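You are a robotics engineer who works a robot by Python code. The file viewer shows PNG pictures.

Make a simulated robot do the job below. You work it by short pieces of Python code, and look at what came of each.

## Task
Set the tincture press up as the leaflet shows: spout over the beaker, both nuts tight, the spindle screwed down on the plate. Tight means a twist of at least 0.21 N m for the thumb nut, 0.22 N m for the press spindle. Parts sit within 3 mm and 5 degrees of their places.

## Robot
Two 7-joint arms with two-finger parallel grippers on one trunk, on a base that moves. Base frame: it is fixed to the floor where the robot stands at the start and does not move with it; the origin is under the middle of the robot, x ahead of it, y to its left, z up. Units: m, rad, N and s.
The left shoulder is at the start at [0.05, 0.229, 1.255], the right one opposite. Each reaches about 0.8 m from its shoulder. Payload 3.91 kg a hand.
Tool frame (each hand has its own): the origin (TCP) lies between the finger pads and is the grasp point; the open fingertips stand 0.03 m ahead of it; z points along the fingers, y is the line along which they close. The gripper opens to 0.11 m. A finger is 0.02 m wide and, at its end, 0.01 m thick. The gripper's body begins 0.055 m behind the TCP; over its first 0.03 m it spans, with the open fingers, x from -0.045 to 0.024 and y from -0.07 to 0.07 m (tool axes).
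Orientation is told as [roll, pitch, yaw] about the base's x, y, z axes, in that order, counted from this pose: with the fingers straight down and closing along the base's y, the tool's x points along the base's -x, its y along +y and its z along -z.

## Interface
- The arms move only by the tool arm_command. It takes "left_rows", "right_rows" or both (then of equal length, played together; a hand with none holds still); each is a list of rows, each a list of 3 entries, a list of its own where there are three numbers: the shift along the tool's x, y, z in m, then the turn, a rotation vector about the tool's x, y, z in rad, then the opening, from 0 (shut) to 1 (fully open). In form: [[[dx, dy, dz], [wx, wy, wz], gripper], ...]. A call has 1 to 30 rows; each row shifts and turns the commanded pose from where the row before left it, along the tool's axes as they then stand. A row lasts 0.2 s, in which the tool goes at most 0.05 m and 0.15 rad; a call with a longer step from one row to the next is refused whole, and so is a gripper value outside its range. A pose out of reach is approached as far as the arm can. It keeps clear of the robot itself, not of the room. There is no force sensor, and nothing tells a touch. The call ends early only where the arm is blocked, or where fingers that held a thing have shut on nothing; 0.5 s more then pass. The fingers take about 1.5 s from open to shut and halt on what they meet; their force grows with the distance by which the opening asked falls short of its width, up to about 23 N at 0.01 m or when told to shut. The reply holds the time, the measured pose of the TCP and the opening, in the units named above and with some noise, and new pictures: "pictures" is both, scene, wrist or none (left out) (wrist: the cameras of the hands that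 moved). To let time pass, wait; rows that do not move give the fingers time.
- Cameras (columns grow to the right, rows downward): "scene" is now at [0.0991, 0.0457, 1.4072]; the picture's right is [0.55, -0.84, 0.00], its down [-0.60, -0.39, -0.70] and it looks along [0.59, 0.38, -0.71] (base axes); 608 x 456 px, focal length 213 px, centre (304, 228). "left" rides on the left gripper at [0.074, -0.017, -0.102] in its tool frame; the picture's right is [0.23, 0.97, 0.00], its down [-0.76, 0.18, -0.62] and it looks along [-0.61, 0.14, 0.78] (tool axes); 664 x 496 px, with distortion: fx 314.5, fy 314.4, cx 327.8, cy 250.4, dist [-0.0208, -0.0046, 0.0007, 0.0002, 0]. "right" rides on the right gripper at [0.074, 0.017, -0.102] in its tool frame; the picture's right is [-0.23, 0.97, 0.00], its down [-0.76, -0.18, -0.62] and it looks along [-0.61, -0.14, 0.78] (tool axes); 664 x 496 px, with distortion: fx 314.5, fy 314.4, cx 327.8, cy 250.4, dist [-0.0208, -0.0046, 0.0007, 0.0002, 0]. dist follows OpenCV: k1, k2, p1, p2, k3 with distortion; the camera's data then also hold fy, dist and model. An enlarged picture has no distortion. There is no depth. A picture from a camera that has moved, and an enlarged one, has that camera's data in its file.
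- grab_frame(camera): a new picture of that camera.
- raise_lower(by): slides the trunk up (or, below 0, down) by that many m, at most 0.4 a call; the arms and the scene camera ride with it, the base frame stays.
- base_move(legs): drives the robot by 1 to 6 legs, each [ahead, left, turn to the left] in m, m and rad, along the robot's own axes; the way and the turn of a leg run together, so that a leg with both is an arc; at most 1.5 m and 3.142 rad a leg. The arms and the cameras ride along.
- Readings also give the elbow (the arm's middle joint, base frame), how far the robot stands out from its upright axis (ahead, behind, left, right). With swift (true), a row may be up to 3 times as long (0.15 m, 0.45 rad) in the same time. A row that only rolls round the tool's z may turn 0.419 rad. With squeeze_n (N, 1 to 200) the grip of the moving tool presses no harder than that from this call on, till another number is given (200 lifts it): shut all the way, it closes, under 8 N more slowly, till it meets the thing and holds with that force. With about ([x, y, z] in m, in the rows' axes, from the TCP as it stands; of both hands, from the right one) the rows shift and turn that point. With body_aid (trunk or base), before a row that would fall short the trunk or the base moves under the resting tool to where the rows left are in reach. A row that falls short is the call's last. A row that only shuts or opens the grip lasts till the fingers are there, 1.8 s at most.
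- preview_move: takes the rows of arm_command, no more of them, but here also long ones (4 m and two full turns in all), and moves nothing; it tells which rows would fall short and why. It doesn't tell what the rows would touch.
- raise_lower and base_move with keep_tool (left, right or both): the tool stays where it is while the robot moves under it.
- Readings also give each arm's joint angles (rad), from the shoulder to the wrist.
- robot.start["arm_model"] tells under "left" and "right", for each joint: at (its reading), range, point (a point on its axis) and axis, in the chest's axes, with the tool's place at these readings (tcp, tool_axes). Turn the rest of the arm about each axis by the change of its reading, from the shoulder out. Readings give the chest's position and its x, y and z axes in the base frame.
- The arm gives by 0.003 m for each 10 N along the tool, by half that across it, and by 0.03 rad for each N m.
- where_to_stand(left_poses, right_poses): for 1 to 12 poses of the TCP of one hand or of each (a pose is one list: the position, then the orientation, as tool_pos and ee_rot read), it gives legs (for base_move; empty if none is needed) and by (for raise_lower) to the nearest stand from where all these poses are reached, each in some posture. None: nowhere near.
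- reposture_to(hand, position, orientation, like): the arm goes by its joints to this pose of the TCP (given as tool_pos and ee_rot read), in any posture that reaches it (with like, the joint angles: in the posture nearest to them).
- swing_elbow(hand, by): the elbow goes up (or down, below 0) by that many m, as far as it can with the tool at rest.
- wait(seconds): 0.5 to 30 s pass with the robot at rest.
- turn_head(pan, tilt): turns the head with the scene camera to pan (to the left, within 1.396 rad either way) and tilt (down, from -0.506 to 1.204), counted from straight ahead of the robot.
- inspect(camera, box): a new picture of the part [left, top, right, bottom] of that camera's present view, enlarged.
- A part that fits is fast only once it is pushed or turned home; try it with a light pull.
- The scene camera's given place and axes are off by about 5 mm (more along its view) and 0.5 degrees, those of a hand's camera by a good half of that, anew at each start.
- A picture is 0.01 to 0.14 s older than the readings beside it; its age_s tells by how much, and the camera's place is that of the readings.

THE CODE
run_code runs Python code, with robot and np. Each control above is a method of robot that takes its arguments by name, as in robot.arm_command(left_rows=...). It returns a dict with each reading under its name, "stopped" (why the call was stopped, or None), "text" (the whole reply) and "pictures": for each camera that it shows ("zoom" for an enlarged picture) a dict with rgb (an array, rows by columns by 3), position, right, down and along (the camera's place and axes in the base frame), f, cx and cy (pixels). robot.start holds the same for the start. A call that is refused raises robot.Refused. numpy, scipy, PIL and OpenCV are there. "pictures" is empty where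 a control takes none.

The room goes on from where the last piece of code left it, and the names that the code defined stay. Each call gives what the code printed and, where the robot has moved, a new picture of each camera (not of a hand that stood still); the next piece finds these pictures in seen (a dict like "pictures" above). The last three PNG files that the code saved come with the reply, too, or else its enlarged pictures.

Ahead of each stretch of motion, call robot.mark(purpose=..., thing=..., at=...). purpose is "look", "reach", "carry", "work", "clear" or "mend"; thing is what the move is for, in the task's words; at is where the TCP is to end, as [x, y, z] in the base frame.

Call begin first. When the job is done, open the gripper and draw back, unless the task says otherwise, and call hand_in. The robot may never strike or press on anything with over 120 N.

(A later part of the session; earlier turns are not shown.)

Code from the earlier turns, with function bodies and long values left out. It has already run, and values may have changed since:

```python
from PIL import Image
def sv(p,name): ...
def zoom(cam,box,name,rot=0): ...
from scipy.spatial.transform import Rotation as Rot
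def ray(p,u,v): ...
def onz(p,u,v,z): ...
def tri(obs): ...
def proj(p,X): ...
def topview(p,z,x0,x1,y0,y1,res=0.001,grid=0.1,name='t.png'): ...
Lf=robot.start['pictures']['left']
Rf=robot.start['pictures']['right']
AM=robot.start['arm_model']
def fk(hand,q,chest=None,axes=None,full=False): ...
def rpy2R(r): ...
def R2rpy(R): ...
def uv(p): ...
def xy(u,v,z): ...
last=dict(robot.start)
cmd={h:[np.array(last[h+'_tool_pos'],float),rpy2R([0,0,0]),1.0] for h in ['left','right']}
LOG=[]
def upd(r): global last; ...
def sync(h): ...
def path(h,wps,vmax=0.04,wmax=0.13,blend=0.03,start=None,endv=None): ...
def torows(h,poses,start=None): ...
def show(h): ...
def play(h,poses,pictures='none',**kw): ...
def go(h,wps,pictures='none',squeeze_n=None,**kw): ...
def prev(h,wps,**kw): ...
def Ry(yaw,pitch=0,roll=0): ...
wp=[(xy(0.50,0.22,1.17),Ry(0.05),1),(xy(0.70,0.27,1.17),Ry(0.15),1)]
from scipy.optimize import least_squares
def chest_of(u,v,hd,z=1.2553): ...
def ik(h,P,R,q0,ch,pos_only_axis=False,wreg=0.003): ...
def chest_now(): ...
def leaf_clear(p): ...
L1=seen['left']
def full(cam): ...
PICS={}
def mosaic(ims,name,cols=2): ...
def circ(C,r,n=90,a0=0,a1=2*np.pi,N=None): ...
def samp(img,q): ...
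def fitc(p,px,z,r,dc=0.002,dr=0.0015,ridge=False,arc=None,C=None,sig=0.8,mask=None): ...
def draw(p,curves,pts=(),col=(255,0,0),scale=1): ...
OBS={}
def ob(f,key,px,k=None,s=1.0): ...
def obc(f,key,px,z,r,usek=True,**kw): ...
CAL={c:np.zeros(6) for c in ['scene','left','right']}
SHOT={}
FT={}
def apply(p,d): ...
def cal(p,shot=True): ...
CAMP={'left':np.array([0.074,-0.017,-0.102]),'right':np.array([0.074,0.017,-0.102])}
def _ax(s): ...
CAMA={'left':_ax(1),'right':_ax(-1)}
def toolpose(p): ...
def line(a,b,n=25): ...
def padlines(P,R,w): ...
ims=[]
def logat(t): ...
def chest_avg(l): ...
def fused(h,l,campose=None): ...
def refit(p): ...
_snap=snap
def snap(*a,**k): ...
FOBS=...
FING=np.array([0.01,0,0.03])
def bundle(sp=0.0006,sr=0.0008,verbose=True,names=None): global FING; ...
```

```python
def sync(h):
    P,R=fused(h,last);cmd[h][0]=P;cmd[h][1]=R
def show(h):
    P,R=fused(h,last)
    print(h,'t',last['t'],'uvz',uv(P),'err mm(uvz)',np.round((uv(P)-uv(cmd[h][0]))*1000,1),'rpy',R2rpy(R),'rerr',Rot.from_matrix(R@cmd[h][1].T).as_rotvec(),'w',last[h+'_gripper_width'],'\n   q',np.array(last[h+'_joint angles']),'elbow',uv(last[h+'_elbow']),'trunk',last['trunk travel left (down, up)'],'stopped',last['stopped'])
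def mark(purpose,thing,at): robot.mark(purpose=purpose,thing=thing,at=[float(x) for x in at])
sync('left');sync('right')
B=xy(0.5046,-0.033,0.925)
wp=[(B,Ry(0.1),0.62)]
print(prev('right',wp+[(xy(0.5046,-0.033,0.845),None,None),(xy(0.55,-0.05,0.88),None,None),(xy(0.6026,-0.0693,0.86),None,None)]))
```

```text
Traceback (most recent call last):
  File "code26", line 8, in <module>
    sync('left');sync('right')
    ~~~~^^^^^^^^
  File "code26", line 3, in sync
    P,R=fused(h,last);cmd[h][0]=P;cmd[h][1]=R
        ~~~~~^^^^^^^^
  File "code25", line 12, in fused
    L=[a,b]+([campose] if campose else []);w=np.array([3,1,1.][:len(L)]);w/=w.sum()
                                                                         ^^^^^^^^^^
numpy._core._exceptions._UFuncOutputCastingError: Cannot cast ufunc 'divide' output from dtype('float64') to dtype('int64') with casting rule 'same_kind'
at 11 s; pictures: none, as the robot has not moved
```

```python
def fused(h,l,campose=None):
    a=fk(h,l[h+'_joint angles'],*chest_avg(l));b=(np.array(l[h+'_tool_pos']),rpy2R(l[h+'_ee_rot']))
    L=[a,b]+([campose] if campose else []);w=np.array([3.,1.,1.][:len(L)]);w/=w.sum()
    return sum(x[0]*k for x,k in zip(L,w)),Rot.from_matrix([x[1] for x in L]).mean().as_matrix()
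sync('left');sync('right')
B=xy(0.5046,-0.033,0.925)
wp=[(B,Ry(0.1),0.62)]
t=prev('right',wp+[(xy(0.5046,-0.033,0.845),None,None),(xy(0.55,-0.05,0.88),None,None),(xy(0.6026,-0.0693,0.86),None,None)]);print(t)
if t.startswith('every'):
    mark('reach','beaker',xy(0.5046,-0.033,0.845))
    r=go('right',wp,pictures='wrist')
    a=snap('right',xy(0.505,-0.033,0.83),0.09,None,'R3a');b=snap('right',FT['nut1'][:3],0.06,None,'R3b');c=snap('right',FT['ring'][:3],0.1,None,'R3c')
    d=snap('scene',xy(0.7,-0.06,1.0),0.16,None,'S3b')
    mosaic([a,b,c,d],'a.png');print(a['raw'][0],last['right_tool_pos'],fk('right',last['right_joint angles'],*chest_avg(last))[0],cmd['right'][0],last['chest position'])
```

```text
every row is in reach
right t 13.8 uvz [ 0.5038 -0.033   0.9229] err mm(uvz) [-0.8 -0.  -2.1] rpy [0.0019 0.0006 0.0987] rerr [ 0.0018  0.0008 -0.0013] w 0.0675 
   q [ 1.368 -0.065 -1.829  1.573 -1.778  1.33  -1.808] elbow [ 0.3443 -0.2776  1.1893] trunk [-0.476, 0.027] stopped None
[0.481  0.1533 0.9255] [0.482, 0.153, 0.9233] [0.4805 0.154  0.9228] [0.4816 0.1541 0.925 ] [0.1303, 0.1413, 1.2549]
at 14 s; pictures: scene, right, a.png
```

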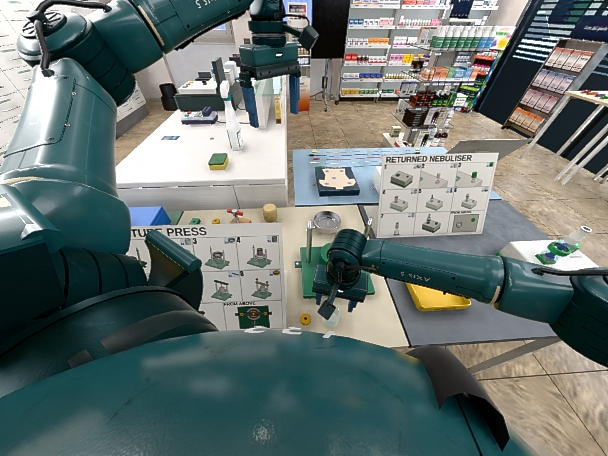

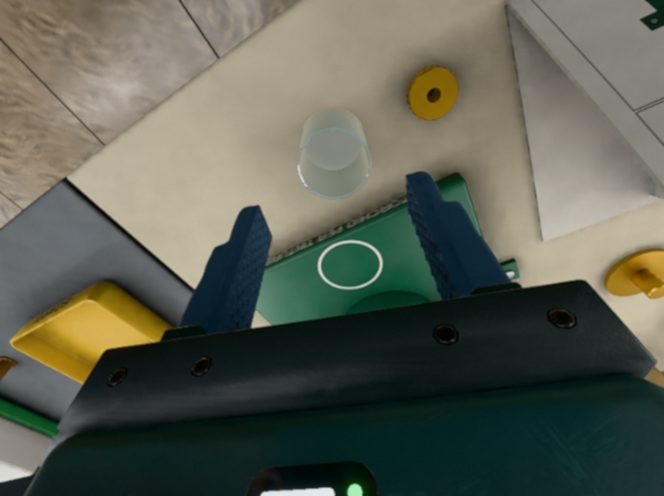

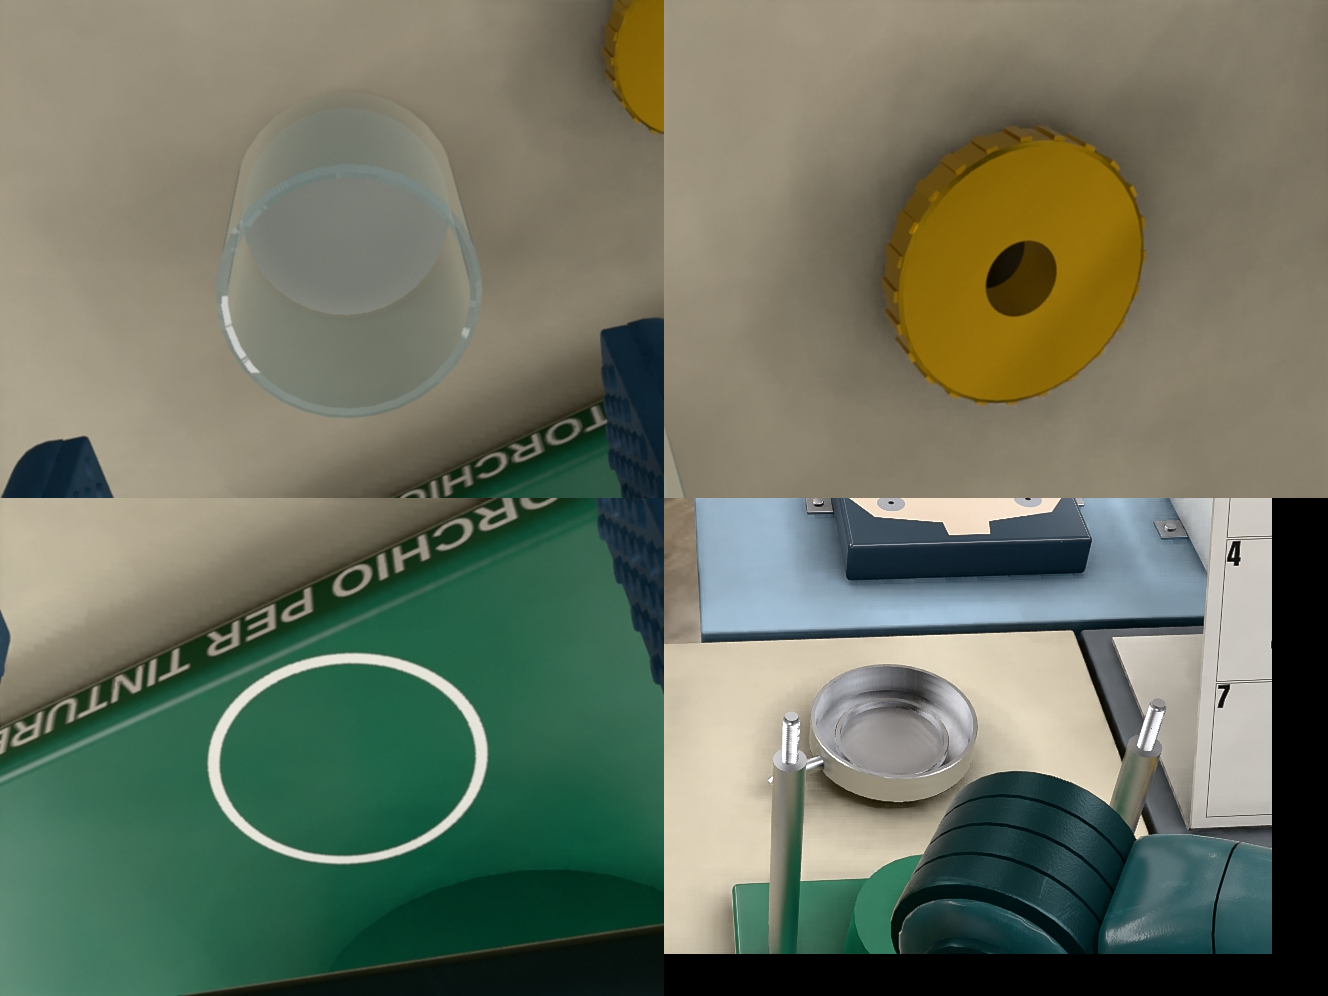

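```python
p=PICS['R3c']
c1=fitc(p,(348,265),0.82,0.0282,dc=0.001,dr=0.0006);c2=fitc(p,(348,265),0.82,0.0258,dc=0.001,dr=0.0006)
print(c1['px'],c2['px'],c1['r'],c2['r'],c1['rms'],c2['rms'])
ob('ring','R3c',(c1['px']+c2['px'])/2,(c1['k']+c2['k'])/2,0.5)
obc('nut1','R3b',(357,278),0.816,0.0042,False,dc=0.001,dr=0.0006)
cb=obc('bktop','R3a',(349,296),0.845,0.0213,dc=0.0015,dr=0.0008)
bundle()
q=cal(PICS['R3a']);C=FT['bktop'][:3]
mosaic([draw(q,[circ(C,FT['bktop'][3]),circ(C-[0,0,0.04],FT['bktop'][3])]),draw(cal(PICS['R3b']),[circ(FT['nut1'][:3],0.015),circ(FT['nut1'][:3]-[0,0,0.01],0.0042),circ(FT['nut1'][:3]-[0,0,0.01],0.015)])],'a.png')
for k in SHOT: print(k,np.round(SHOT[k]*1000,1))
```

```text
[346.8441 266.7488] [346.884  266.7649] 0.028099310235432846 0.02572382416881585 0.2366234391440305 0.21259358636201764
nut1 R3b [356.6696 278.6927] uv [0.5084 0.0387 0.816 ] r 0.0043 rms 0.13 n 120
bktop R3a [348.3018 300.2051] uv [ 0.5079 -0.0316  0.845 ] r 0.0209 rms 0.25 n 117
cost 21.888891387382273 dof 67 finger [0.0097 0.0006 0.0298]
scene [ 3.9  0.7 -8.3 -3.8  5.  -6.4] +- [2.3 2.  2.2 3.  3.3 2.5]
left [ 1.3 -0.8  5.6  2.   4.  -1.6] +- [0.3 0.6 1.8 2.3 2.  1.2]
right [-2.8 -2.4  0.4  1.7  0.9 -3.9] +- [0.4 0.5 1.9 2.  2.1 1.3]
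bagtop    [0.9286 0.1575 0.8639] r 0.0239 [1.6 1.9 3.8]
barC      [0.8245 0.4734 0.8184] r -0.0000 [1.2 3.4 4.2]
barF      [0.9078 0.4598 0.8183] r -0.0000 [1.3 3.6 4.2]
basketin  [0.747  0.3233 0.8718] r 0.0307 [1.  2.3 3.6]
bktop     [ 0.5047 -0.0332  0.8442] r 0.0208 [1.5 0.5 3. ]
boltL     [0.6943 0.0538 0.8075] r 0.0000 [2.1 1.3 3.5]
boltR     [ 0.6975 -0.1911  0.8072] r 0.0000 [2.1 0.9 2.7]
boss      [ 0.6947 -0.0683  0.8661] r 0.0170 [1.7 0.7 2.5]
knob      [0.7594 0.1688 0.8315] r 0.0000 [1.  1.7 3.8]
nut1      [0.5052 0.0368 0.8147] r 0.0000 [1.1 0.6 2.1]
nut2      [0.9098 0.3758 0.8174] r -0.0000 [1.4 3.1 4.1]
plate     [0.7594 0.1687 0.8076] r 0.0299 [1.  1.7 4. ]
ring      [ 0.6031 -0.0693  0.8179] r 0.0270 [1.3 0.6 2.1]
studL     [0.6924 0.0166 1.0142] r -0.0000 [3.7 1.7 4.4]
studR     [ 0.6869 -0.1485  1.0211] r 0.0000 [13.3  1.7 11.7]
('left', 0) [ 0.1 -0.2  0.1  0.1  0.1  0.1]
('left', 5.1) [-0.   0.1  0.1 -0.   0.  -0.1]
('left', 11.4) [-0.  -0.1 -0.1  0.  -0.   0. ]
('right', 0) [ 0.2 -0.3 -0.1  0.2  0.2 -0. ]
('right', 11.4) [-0.1  0.1  0.  -0.   0.  -0.2]
('scene', 0) [ 0.  -0.1 -0.3 -0.   0.  -0.1]
('scene', 11.4) [ 0.2  0.1  0.1 -0.   0.1 -0.1]
('right', 13.8) [-0.1  0.4 -0.  -0.2 -0.1  0.2]
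at 14 s; pictures: a.png
```

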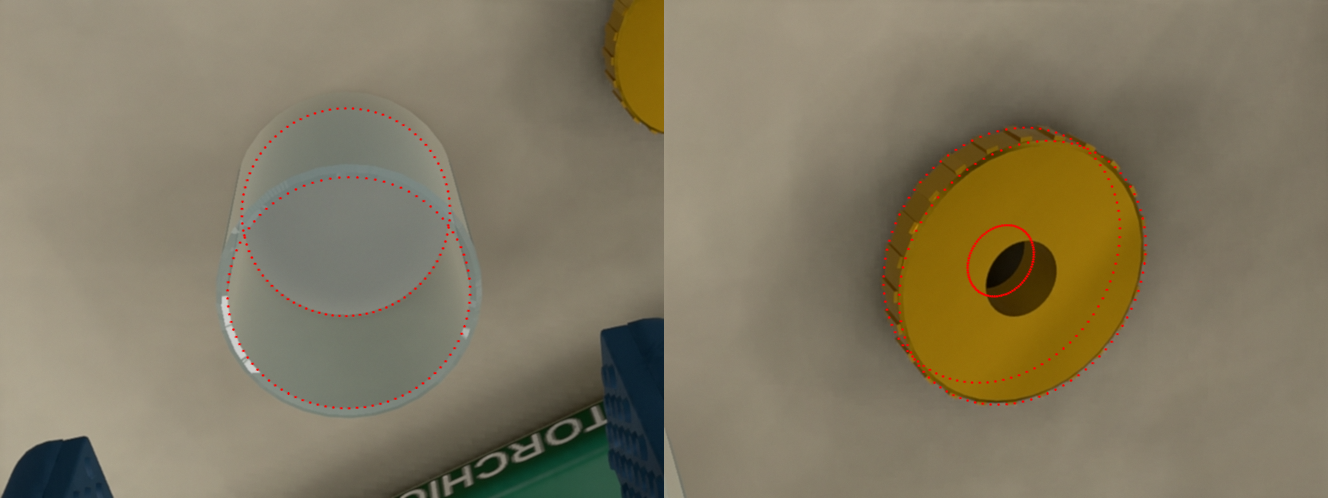

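```python
def syncp(h): cmd[h][0]=fused(h,last)[0]
def grip(h,g,squeeze_n=None,n=1,pictures='none'):
    ex={} if squeeze_n is None else {'squeeze_n':squeeze_n}
    return play(h,[(cmd[h][0],cmd[h][1],g)]*n,pictures,**ex)
def go_grip(h,wps,g,squeeze_n,**kw):
    ps=path(h,wps,**kw);ps+= [ps[-1],(ps[-1][0],ps[-1][1],g)]
    return play(h,ps,squeeze_n=squeeze_n)
syncp('right')
G=xy(0.5047,-0.0332,0.845)
mark('reach','beaker',G)
r=go_grip('right',[(G,None,0.6)],0,12,vmax=0.025)
Pg=fused('right',last)[0]
if 0.04<last['right_gripper_width']<0.05:
    T=xy(0.6031,-0.0693,0.861)
    mark('carry','beaker',T)
    r=go('right',[(G+[0,0,0.045],None,0),(T+[0,0,0.03],Ry(0.25),0),(T+[0,0,0.007],None,0)],blend=0.025,vmax=0.025,pictures='wrist')
    a=snap('right',xy(0.603,-0.069,0.84),0.09,'a.png','R4a')
```

```text
right t 16.7 uvz [ 0.5046 -0.0332  0.846 ] err mm(uvz) [-0.1 -0.   1. ] rpy [0.0015 0.0004 0.0982] rerr [ 0.0014  0.0006 -0.0018] w 0.0447 
   q [ 1.234 -0.105 -1.937  1.417 -1.871  1.21  -1.857] elbow [ 0.3415 -0.261   1.1496] trunk [-0.476, 0.027] stopped None
t: 17.9
left_tool_pos: [0.7059, 0.3786, 1.2646]
left_ee_rot: [0.001, 0.004, 1.143]
left_gripper_width: 0.1101
left_joint angles: [2.126, 0.923, -1.789, 1.292, -1.309, 1.88, -1.368]
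left_elbow: [0.4643, 0.5325, 1.3599]
right_tool_pos: [0.5244, 0.1549, 0.8923]
right_ee_rot: [0.003, 0.004, 0.16]
right_gripper_width: 0.033
right_joint angles: [1.319, -0.129, -1.852, 1.323, -1.756, 1.276, -2.046]
right_elbow: [0.419, -0.1113, 1.1753]
right joints allow a turn about the tool's z of: [5.585, -0.873]
trunk travel left (down, up): [-0.476, 0.027]
robot x, y, heading: [0.1285, 0.143, -0.257]
stands out: [0.567, 0.295, 0.528, 0.295]
chest position: [0.1305, 0.1414, 1.2549]
chest axes: [[0.9671, -0.2544, -0.0001], [0.2544, 0.9671, -0.0001], [0.0002, 0.0001, 1.0]]
head pan, tilt: [0.579, 0.796]
stopped in row 5 (right hand): the held thing left the tool; the commanded pose is now the measured one
right t 17.9 uvz [ 0.5454 -0.0477  0.8925] err mm(uvz) [-57.7  21.6  24.5] rpy [0.0022 0.0045 0.1608] rerr [ 0.0013  0.0048 -0.0892] w 0.033 
   q [ 1.319 -0.129 -1.852  1.323 -1.756  1.276 -2.046] elbow [ 0.3491 -0.257   1.1753] trunk [-0.476, 0.027] stopped stopped in row 5 (right hand): the held thing left the tool; the commanded pose is now the measured one
at 18 s; pictures: scene, right, a.png
```

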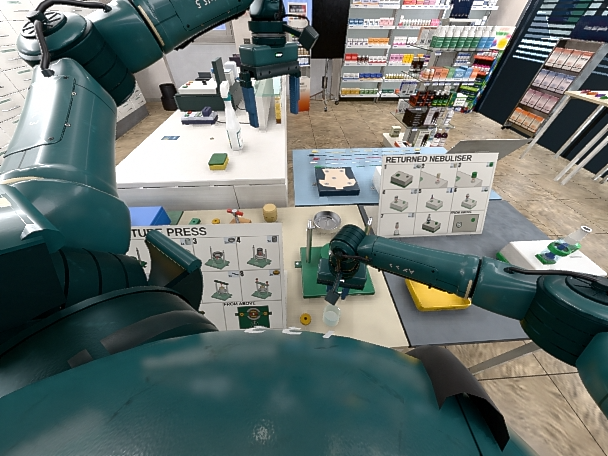

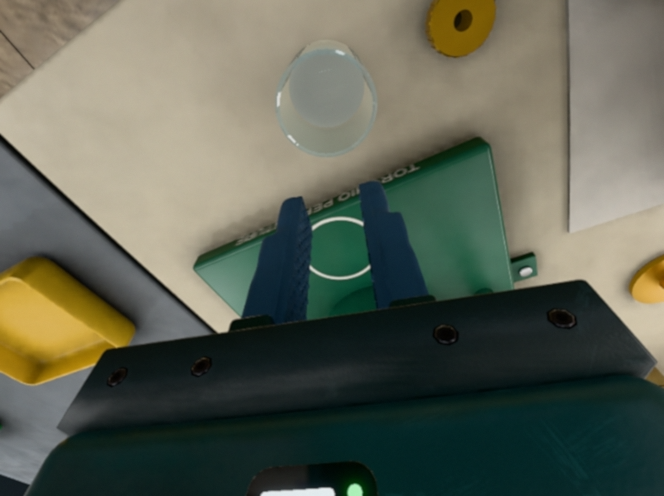

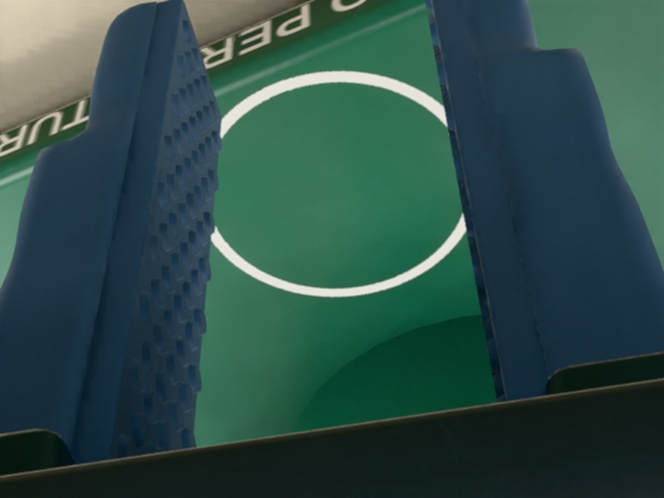

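```python
a=snap('right',xy(0.505,-0.033,0.835),0.07,None,'R4b');b=snap('right',FT['nut1'][:3],0.05,None,'R4c')
s=snap('scene',xy(0.52,-0.033,0.85),0.12,None,'S4')
q=cal(a);C=FT['bktop'][:3]
c=fitc(q,None,0,0.0208,dc=0.005,dr=0.0005,C=C);print(uv(c['C']),c['r'],c['rms'])
mosaic([draw(q,[circ(C,0.0208),circ(C-[0,0,0.04],0.0208)]),draw(cal(b),[circ(FT['nut1'][:3],0.0043)]),draw(cal(s),[circ(C,0.0208)]+padlines(*fused('right',last),0.033)),draw(cal(PICS['R4a']),[circ(FT['ring'][:3],0.027)]+padlines(*a['tool'],0.033))],'a.png')
print(LOG[-2]['text'])
```

```text
[ 0.5067 -0.0343  0.8442] 0.020715192015357084 0.2747963814652392
t: 16.7
left_tool_pos: [0.7058, 0.3785, 1.2647]
left_ee_rot: [0.001, 0.004, 1.143]
left_gripper_width: 0.1101
left_joint angles: [2.126, 0.923, -1.789, 1.292, -1.309, 1.88, -1.368]
left_elbow: [0.4643, 0.5325, 1.3599]
right_tool_pos: [0.4824, 0.154, 0.8471]
right_ee_rot: [0.002, 0.0, 0.099]
right_gripper_width: 0.0447
right_joint angles: [1.234, -0.105, -1.937, 1.417, -1.871, 1.21, -1.857]
right_elbow: [0.4134, -0.1178, 1.1496]
right joints allow a turn about the tool's z of: [5.411, -1.047]
trunk travel left (down, up): [-0.476, 0.027]
robot x, y, heading: [0.1285, 0.143, -0.257]
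stands out: [0.567, 0.295, 0.528, 0.295]
chest position: [0.1303, 0.1413, 1.2549]
chest axes: [[0.9671, -0.2544, 0.0], [0.2544, 0.9671, 0.0], [0.0, 0.0, 1.0]]
head pan, tilt: [0.579, 0.796]
at 19 s; pictures: a.png
```

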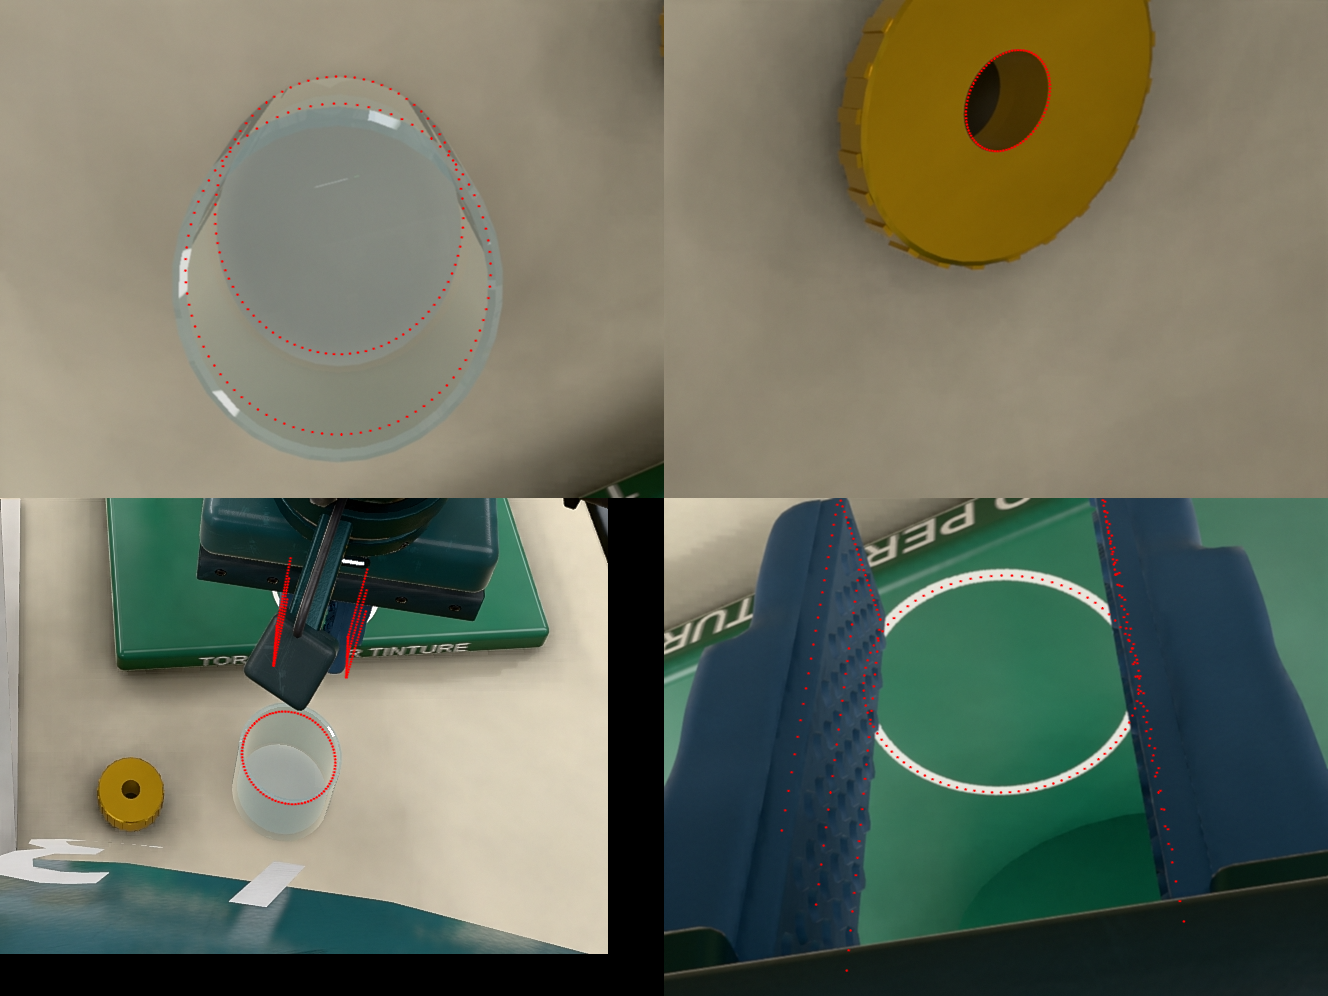

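```python
obc('nut1','R4c',(343,101),0.8147,0.0043,False,dc=0.0006,dr=0.0004)
G=xy(0.5067,-0.0343,0.840)
mark('mend','beaker',G)
P0=cmd['right'][0].copy();cmd['right'][2]=0.6
ps=[(P0,cmd['right'][1],0.6)]+path('right',[(G+[0,0,0.052],None,0.6),(G,None,0.6)],blend=0.012,vmax=0.018)
r=play('right',ps+[ps[-1],(G,ps[-1][1],0),(G,ps[-1][1],0)],squeeze_n=200)
Pg=fused('right',last)[0]
mark('carry','beaker',xy(0.6031,-0.0693,0.856))
r=go('right',[(G+[0,0,0.02],None,0)],vmax=0.012,pictures='wrist')
a=snap('right',xy(0.505,-0.033,0.85),0.09,'a.png','R5a')
```

```text
nut1 R4c [341.5425 101.3569] uv [0.5087 0.0391 0.8147] r 0.0044 rms 0.12 n 120
right t 22.8 uvz [ 0.506  -0.034   0.8396] err mm(uvz) [-0.7  0.3 -0.4] rpy [0.0022 0.0042 0.1609] rerr [ 0.     -0.0002  0.0001] w 0.0444 
   q [ 1.229 -0.113 -1.95   1.391 -1.862  1.194 -1.936] elbow [ 0.3399 -0.2584  1.1469] trunk [-0.476, 0.027] stopped None
right t 23.9 uvz [ 0.5072 -0.0348  0.8599] err mm(uvz) [ 0.5 -0.5 -0.1] rpy [0.0026 0.0038 0.1607] rerr [ 0.0005 -0.0006 -0.0001] w 0.0444 
   q [ 1.267 -0.101 -1.925  1.436 -1.84   1.223 -1.922] elbow [ 0.343 -0.261  1.158] trunk [-0.476, 0.027] stopped None
at 24 s; pictures: scene, right, a.png
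```

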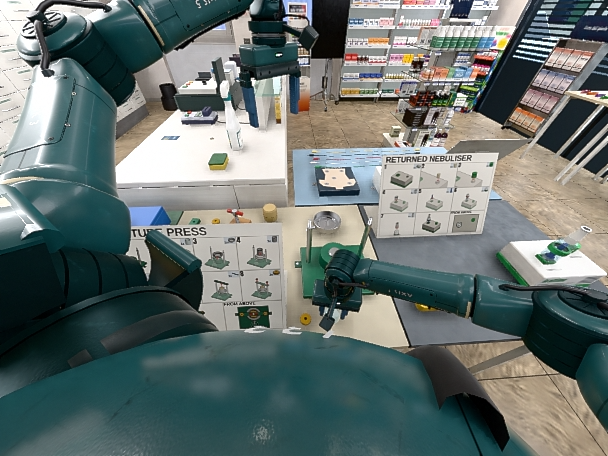

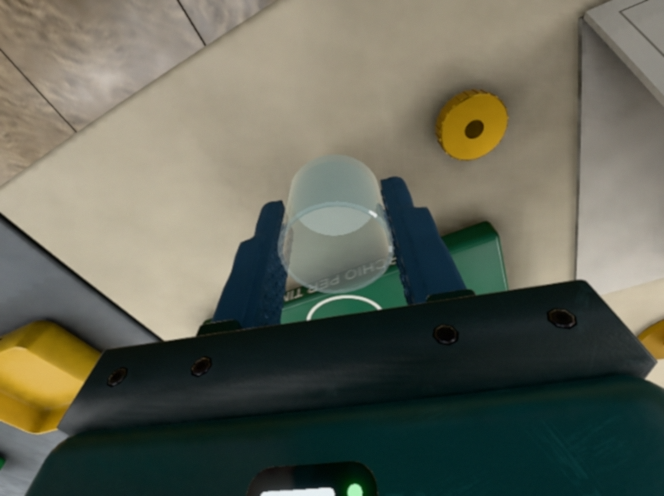

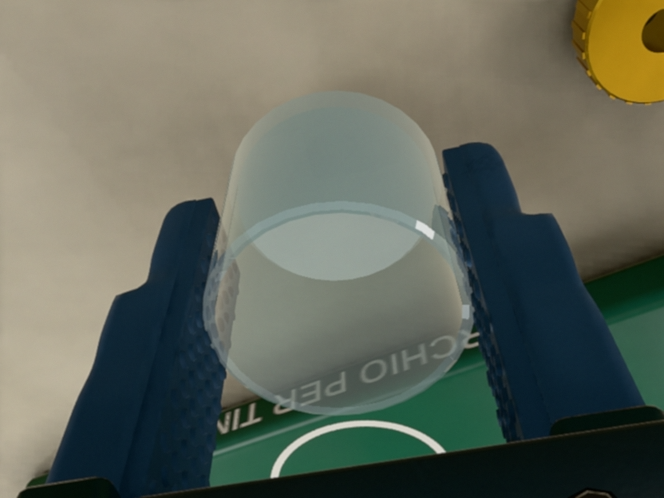

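```python
q=cal(PICS['R5a']);P,R=q['tool']
def at_r(p,c,r):
    o=p['position'];return o+(c['C']-o)*r/c['r']
c=fitc(q,(338,318),0.86,0.0212,dc=0.003,dr=0.002);print(c['r'],c['rms'],c['n'],uv(at_r(q,c,0.0208)),uv(at_r(q,c,0.0228)),uv(P))
c2=fitc(q,(336,197),0.82,0.0212,dc=0.003,dr=0.003);print(c2['r'],c2['rms'],c2['n'],uv(at_r(q,c2,0.0208)),uv(at_r(q,c2,0.0228)))
C=xy(0.5067,-0.0343,0.8442)
mosaic([draw(q,[circ(C+[0,0,0.02],0.0228),circ(C+[0,0,0.02-0.042],0.0228)]),draw(q,[circ(C,0.0228),circ(C+[0,0,-0.042],0.0228)]),draw(q,[circ(c['C'],c['r']),circ(c2['C'],c2['r'])])],'a.png')
```

```text
0.022859516333271743 0.7664442516024973 80 [ 0.5044 -0.0333  0.8691] [ 0.511  -0.036   0.8603] [ 0.5068 -0.0349  0.86  ]
0.022804706438831736 0.36395440552474284 97 [ 0.5009 -0.0323  0.8324] [ 0.5072 -0.0349  0.82  ]
at 24 s; pictures: a.png
```

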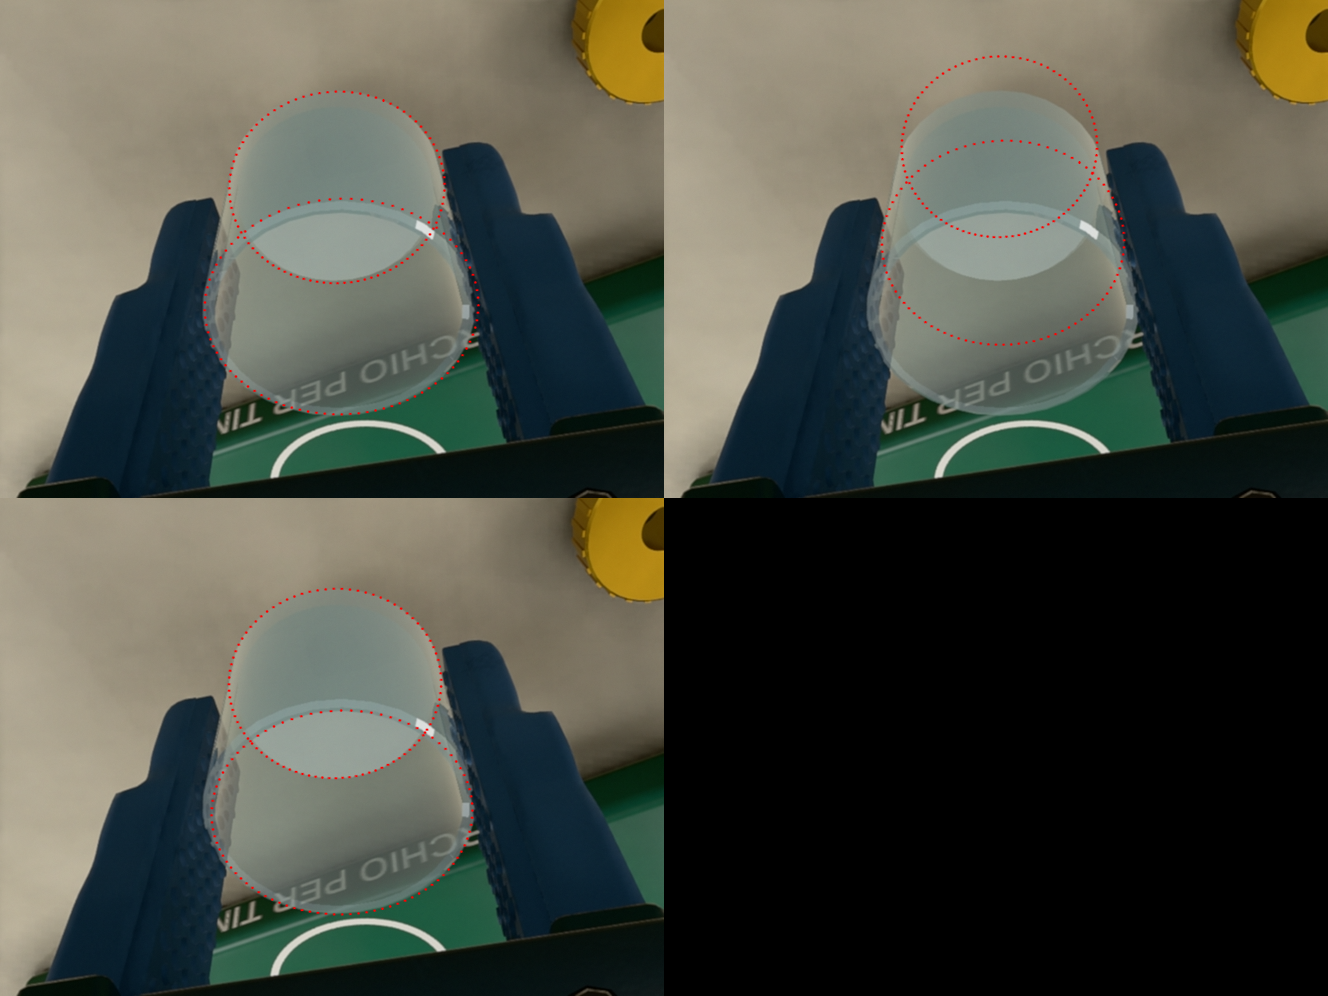

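```python
T=xy(0.6031,-0.0693,0.8555)
mark('carry','beaker',T)
r=go('right',[(xy(0.515,-0.037,0.876),None,0),(T+[0,0,0.02],None,0),(T+[0,0,0.005],None,0)],blend=0.02,vmax=0.02,pictures='wrist')
a=snap('right',xy(0.603,-0.069,0.832),0.08,None,'R6a');q=cal(a);P,R=q['tool']
c1=fitc(q,None,0,0.0284,dc=0.0015,dr=0.0004,C=FT['ring'][:3]);print(uv(c1['C']),c1['r'],c1['rms'],uv(P))
Image.fromarray(draw(q,[circ(c1['C'],c1['r']),circ(P-[0,0,0.038],0.0225),circ(P+[0,0,0.004],0.0225)])).save('a.png')
```

```text
right t 26.0 uvz [ 0.6029 -0.0685  0.8603] err mm(uvz) [-0.2  0.8 -0.2] rpy [0.0032 0.0048 0.161 ] rerr [0.0009 0.0005 0.0002] w 0.0444 
   q [ 1.237 -0.271 -1.85   0.89  -1.707  1.23  -2.332] elbow [ 0.3621 -0.2118  1.1556] trunk [-0.476, 0.027] stopped None
[ 0.6023 -0.0684  0.8179] 0.027892914557440182 0.2074710018295313 [ 0.6026 -0.0688  0.8605]
at 26 s; pictures: scene, right, a.png
```

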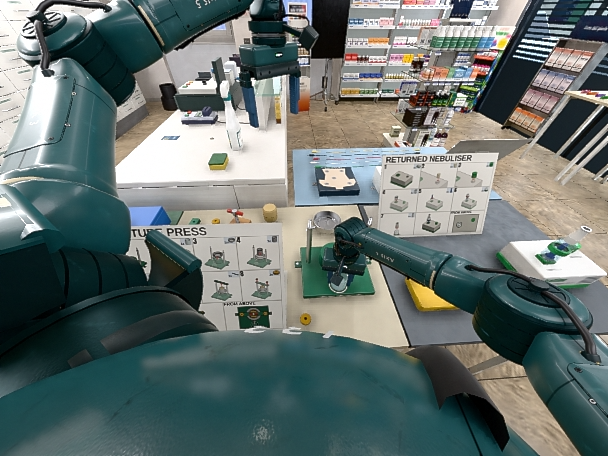

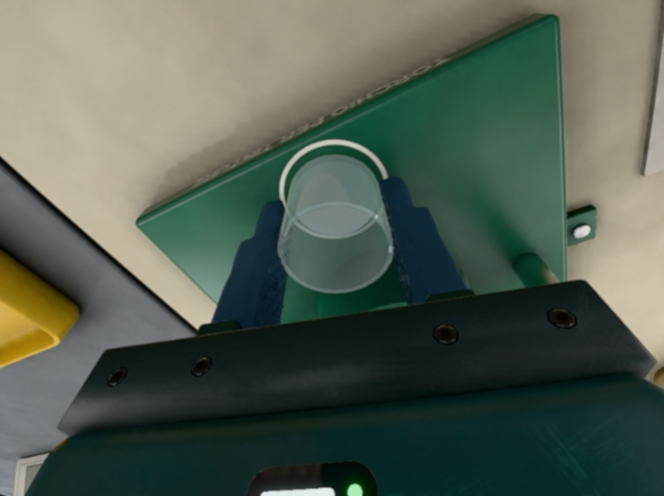

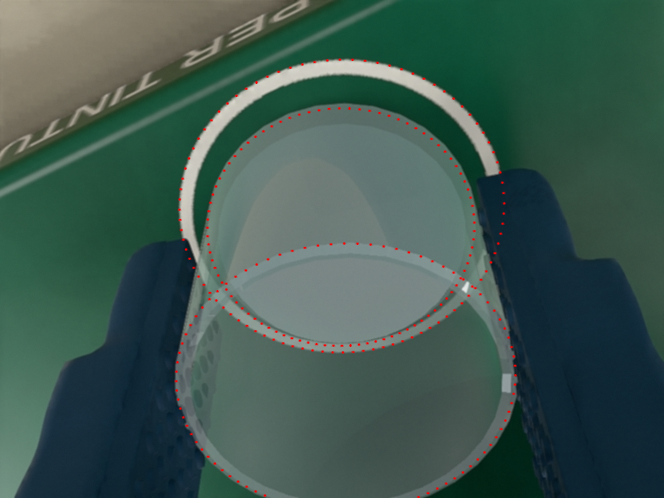

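```python
T=cmd['right'][0]+xy(-0.0002,0.0003,-0.0057)
mark('carry','beaker',T)
r=go('right',[(T,None,0)],vmax=0.005)
Pk=xy(0.43,-0.25,1.04)
mark('clear','beaker',Pk)
R=cmd['right'][1]
ps=[(T,R,0.6)]+path('right',[(T+[0,0,0.08],None,0.6),(Pk,Ry(-0.1),0.6)],start=(T,R,0.6),blend=0.035)
r=play('right',ps)
s=snap('scene',xy(0.603,-0.069,0.84),0.1,None,'S5');q=cal(s);C=FT['ring'][:3]
c=fitc(cal(PICS['S3b']),(230,219),0.825,0.05,dc=0.003,dr=0.003);print(uv(c['C']),c['r'],c['rms'])
c2=fitc(cal(PICS['L2c']),None,0.825,c['r'],dc=0.006,dr=0.002,C=c['C']);print(uv(c2['C']),c2['r'],c2['rms'])
mosaic([draw(q,[circ(C,0.027),circ(C+[0,0,0.043],0.0225)]),draw(cal(PICS['S3b']),[circ(c['C'],c['r'])]),draw(cal(PICS['L2c']),[circ(c2['C'],c2['r'])])],'a.png')
```

```text
right t 26.9 uvz [ 0.6042 -0.0688  0.8571] err mm(uvz) [1.3 0.2 2.3] rpy [0.0021 0.0034 0.1609] rerr [ 0.0001 -0.0011  0.    ] w 0.0444 
   q [ 1.23  -0.278 -1.854  0.873 -1.709  1.225 -2.339] elbow [ 0.3607 -0.2104  1.156 ] trunk [-0.476, 0.027] stopped None
right t 30.2 uvz [ 0.4307 -0.25    1.0417] err mm(uvz) [0.7 0.  1.7] rpy [ 0.0039  0.0004 -0.099 ] rerr [0.0039 0.0001 0.001 ] w 0.0658 
   q [ 1.618  0.649 -1.703  1.962 -1.574  1.457 -1.99 ] elbow [ 0.1828 -0.4223  1.2644] trunk [-0.476, 0.027] stopped None
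[ 0.8876 -0.0707  0.825 ] 0.052569445345552274 0.361516139485946
[ 0.8802 -0.0704  0.825 ] 0.052650846295373095 0.16055837886913701
at 30 s; pictures: scene, right, a.png
```

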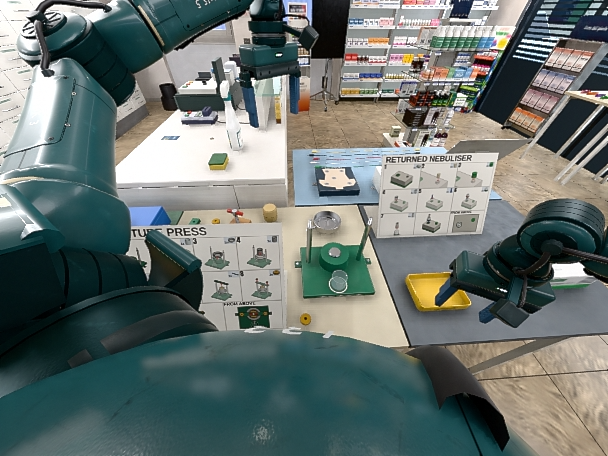

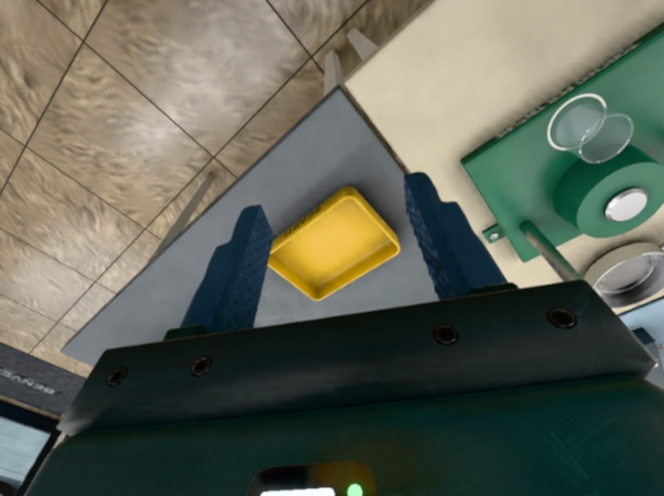

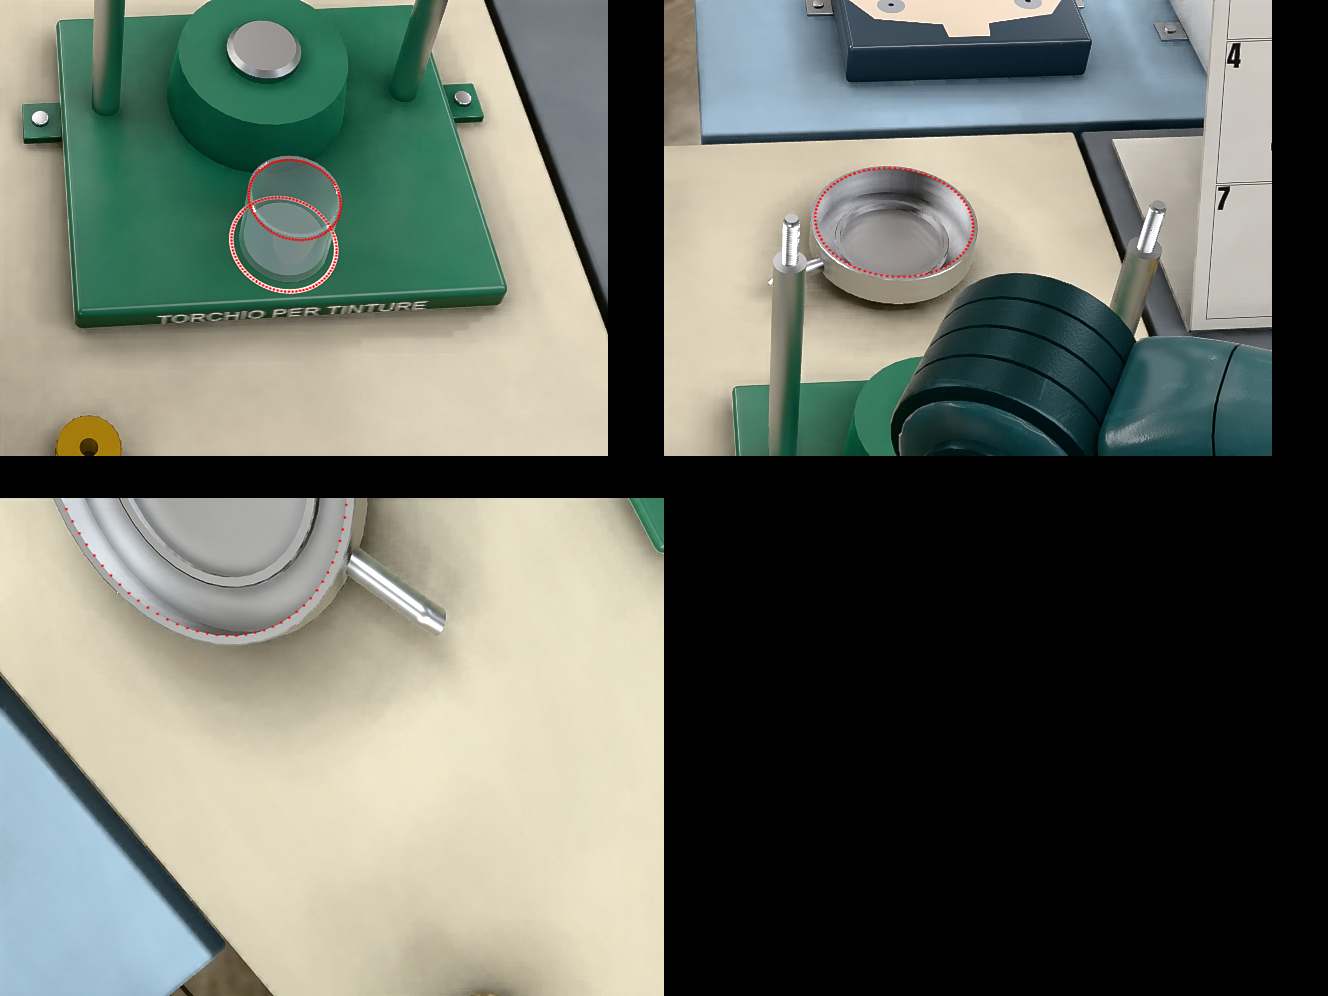

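```python
a=snap('right',xy(0.603,-0.069,0.835),0.1,None,'R7a');b=snap('right',xy(0.695,-0.068,0.86),0.12,None,'R7b');d=snap('right',xy(0.88,-0.07,0.82),0.14,None,'R7c');e=snap('right',FT['boltR'][:3],0.06,None,'R7d')
q=cal(a)
c1=fitc(q,None,0,0.0282,dc=0.002,dr=0.0005,C=FT['ring'][:3]);print(uv(c1['C']),c1['r'],c1['rms'])
c2=fitc(q,None,0,0.0228,dc=0.003,dr=0.0004,C=FT['ring'][:3]);print(uv(c2['C']),c2['r'],c2['rms'])
c3=fitc(q,None,0,0.0228,dc=0.003,dr=0.0004,C=FT['ring'][:3]+[0,0,0.043]);print(uv(c3['C']),c3['r'],c3['rms'])
q5=cal(PICS['S5'])
c4=fitc(q5,None,0,0.0228,dc=0.003,dr=0.0004,C=FT['ring'][:3]+[0,0,0.043]);print(uv(c4['C']),c4['r'],c4['rms'])
c5=fitc(q5,None,0,0.0228,dc=0.003,dr=0.0004,C=FT['ring'][:3]);print(uv(c5['C']),c5['r'],c5['rms'])
mosaic([draw(q,[circ(c1['C'],0.0228)]),draw(cal(b),[circ(FT['boss'][:3],0.017)]),d,draw(cal(e),[],[FT['boltR'][:3]])],'a.png')
Rf7=full('right')
print('leg',[uv(onz(Rf7,352,30,z)) for z in (0,0.4)],[uv(onz(Rf7,368,55,z)) for z in (0.4,0.6,0.7)])
print('legL',uv(onz(Lf,416,40,0)),'legR',uv(onz(Lf,222,74,0)),uv(onz(Rf,300,101,0)))
```

```text
[ 0.6031 -0.0695  0.8179] 0.028016116173865322 0.1203951024776257
[ 0.6005 -0.0709  0.8179] 0.02285859756562586 0.7406080379032978
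[ 0.6049 -0.0696  0.8609] 0.022949788949100682 0.2548262635154251
[ 0.6051 -0.0697  0.8609] 0.022998643939286145 0.24409043140101117
[ 0.6026 -0.0673  0.8179] 0.023986550369735453 0.7683131246299936
leg [array([ 0.4689, -0.184 ,  0.    ]), array([ 0.4349, -0.1906,  0.4   ])] [array([ 0.4898, -0.1917,  0.4   ]), array([ 0.458 , -0.1946,  0.6   ]), array([ 0.4422, -0.1961,  0.7   ])]
legL [0.4748 0.4778 0.    ] legR [ 0.4791 -0.1984  0.    ] [ 0.4678 -0.2787  0.    ]
at 30 s; pictures: a.png
```

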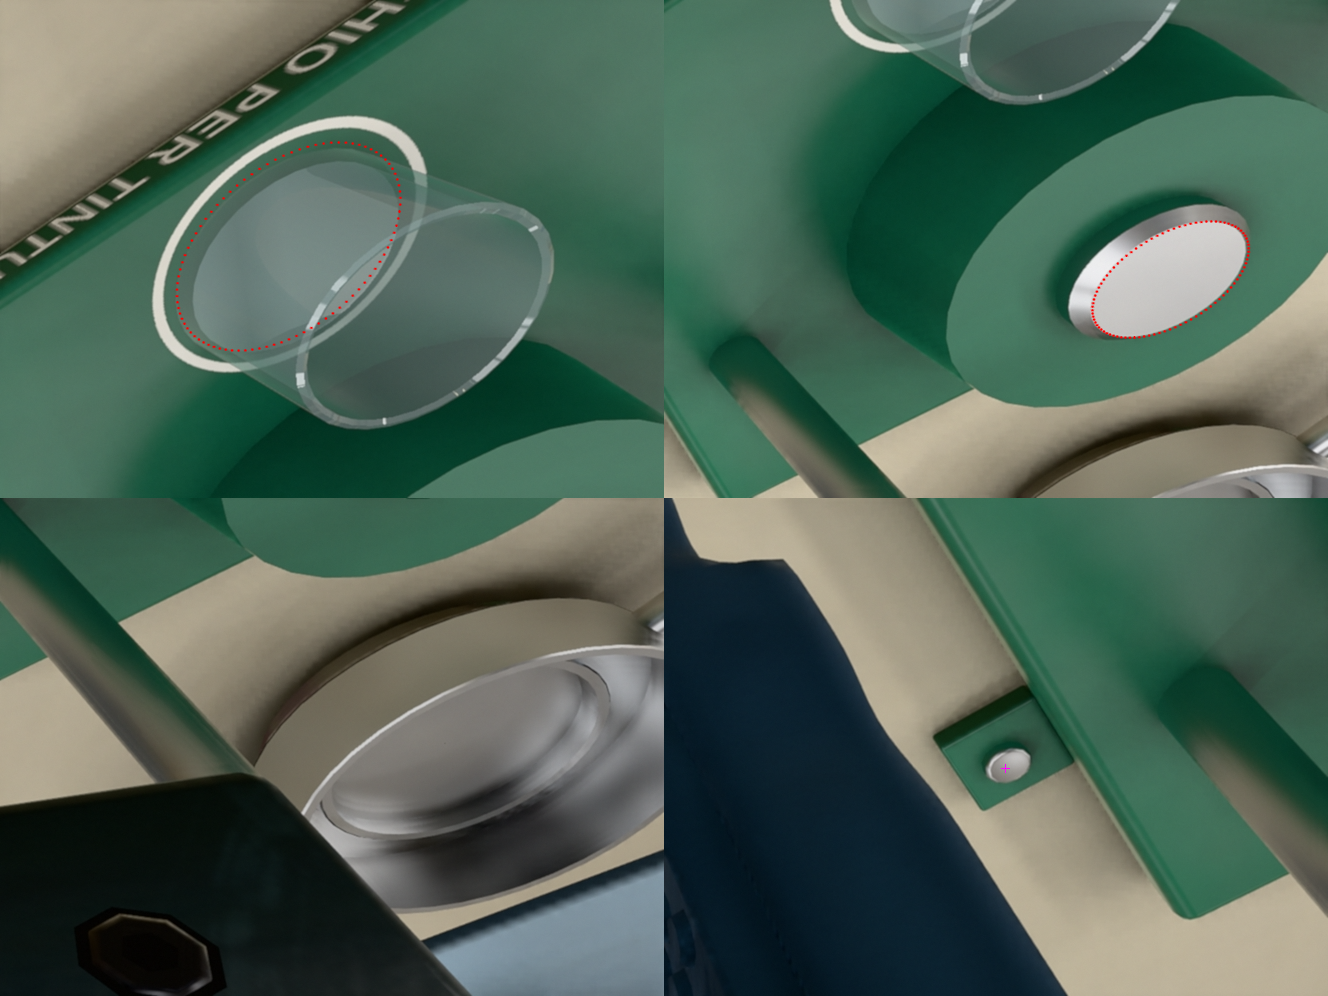

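```python
def obf(f,key,r,C=None,usek=True,**kw):
    q=cal(PICS[key]);kw.setdefault('dc',0.001);kw.setdefault('dr',0.0005)
    c=fitc(q,None,0,r,C=FT[f][:3] if C is None else C,**kw);ob(f,key,c['px'],c['k'] if usek else None,0.5)
    print(f,key,np.round(c['px'],1),'uv',uv(c['C']),'r %.4f rms %.2f n %d'%(c['r'],c['rms'],c['n']));return c
obf('ring','R7a',0.0282,usek=False);obf('boss','R7b',0.017);ob('boltR','R7d',(346,268))
for k in ['R7b','S2a','R2b','S0','L0','R0']: obf('ped',k,0.045,C=FT['boss'][:3]-[0,0,0.006],dc=0.002,dr=0.002)
bundle(names=['ring','boss','ped','nut1','nut2','plate','studL','studR','boltL','boltR'])
def mk(p,cam,t): p=dict(p);p['cam']=cam;p['t']=t;return cal(refit(p))
Sn=mk(full('scene'),'scene',last['t']);Ln=mk(full('left'),'left',last['t']);L1c=mk(L1,'left',5.1)
x=tri([(Sn,282,223),(L1c,255,14)]);print('leaf top',uv(x[0]),x[1],uv(onz(Ln,579,301,x[0][2])),uv(onz(Ln,517,0,x[0][2])))
print('foot',uv(onz(Ln,397,7,0.803)),uv(onz(Ln,481,222,0.803)))
q=cal(PICS['L2c']);print('spout',uv(onz(q,355,62,0.815)),uv(onz(q,441,125,0.81)))
P=[list(xy(*p))+[0,0,y] for p,y in [((0.88,-0.07,0.845),3.0),((0.91,0.376,0.835),3.0),((0.825,0.473,0.835),3.0),((0.695,-0.068,1.15),3.0),((0.929,0.158,0.87),3.0)]]
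print(robot.where_to_stand(left_poses=[[float(x) for x in p] for p in P])['text'])
```

```text
ring R7a [285.9 250.8] uv [ 0.6031 -0.0694  0.8179] r 0.0280 rms 0.12 n 106
boss R7b [502.3 280.6] uv [ 0.6942 -0.0687  0.8661] r 0.0169 rms 0.14 n 106
ped R7b [478.4 264.7] uv [ 0.6918 -0.0697  0.8601] r 0.0454 rms 0.23 n 96
ped S2a [308.1 135.3] uv [ 0.6932 -0.0676  0.8601] r 0.0457 rms 0.24 n 107
ped R2b [297.8 224.2] uv [ 0.6933 -0.068   0.8601] r 0.0456 rms 0.16 n 88
ped S0 [324.4 106.1] uv [ 0.6923 -0.068   0.8601] r 0.0456 rms 0.26 n 100
ped L0 [255.2 434.6] uv [ 0.6926 -0.0664  0.8601] r 0.0455 rms 0.21 n 71
ped R0 [343.4 389.7] uv [ 0.6924 -0.0681  0.8601] r 0.0456 rms 0.18 n 110
cost 25.26878754922558 dof 90 finger [0.0096 0.0005 0.0298]
scene [ 4.5  0.5 -7.8 -4.4  4.2 -6.2] +- [2.3 1.7 2.  2.5 3.1 2.3]
left [ 1.4 -0.8  5.8  2.2  3.9 -1.5] +- [0.3 0.5 1.8 2.  1.8 1.2]
right [-2.8 -2.4  0.7  2.   1.1 -4. ] +- [0.3 0.5 1.8 1.8 1.7 1.2]
boltL     [0.6945 0.0539 0.8068] r 0.0000 [2.  1.2 3.3]
boltR     [ 0.6965 -0.1902  0.8082] r -0.0000 [1.5 0.6 2.1]
boss      [ 0.6952 -0.0683  0.8652] r 0.0170 [1.3 0.5 1.9]
nut1      [0.5053 0.0368 0.8143] r -0.0000 [1.  0.5 1.9]
nut2      [0.9099 0.3758 0.8172] r 0.0000 [1.3 3.  4.1]
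ped       [ 0.6951 -0.0683  0.8571] r 0.0459 [1.3 0.5 1.9]
plate     [0.7594 0.1687 0.8074] r 0.0299 [1.  1.6 4. ]
ring      [ 0.6032 -0.0694  0.8175] r 0.0270 [1.1 0.5 1.9]
studL     [0.6921 0.0166 1.0143] r 0.0000 [3.6 1.6 4.3]
studR     [ 0.6882 -0.1491  1.0196] r -0.0000 [13.1  1.6 11.6]
leaf top [0.6301 0.0888 1.0648] [0.0006 0.0006] [0.6325 0.5018 1.0648] [0.6319 0.1083 1.0648]
foot [0.6715 0.0899 0.803 ] [0.6762 0.5197 0.803 ]
spout [ 0.8548 -0.0185  0.815 ] [0.8407 0.0138 0.81  ]
legs: [[-0.075, 0.15, 0.0], [0.0, 0.0, -1.047]]
by: -0.2
at 30 s; pictures: scene
```

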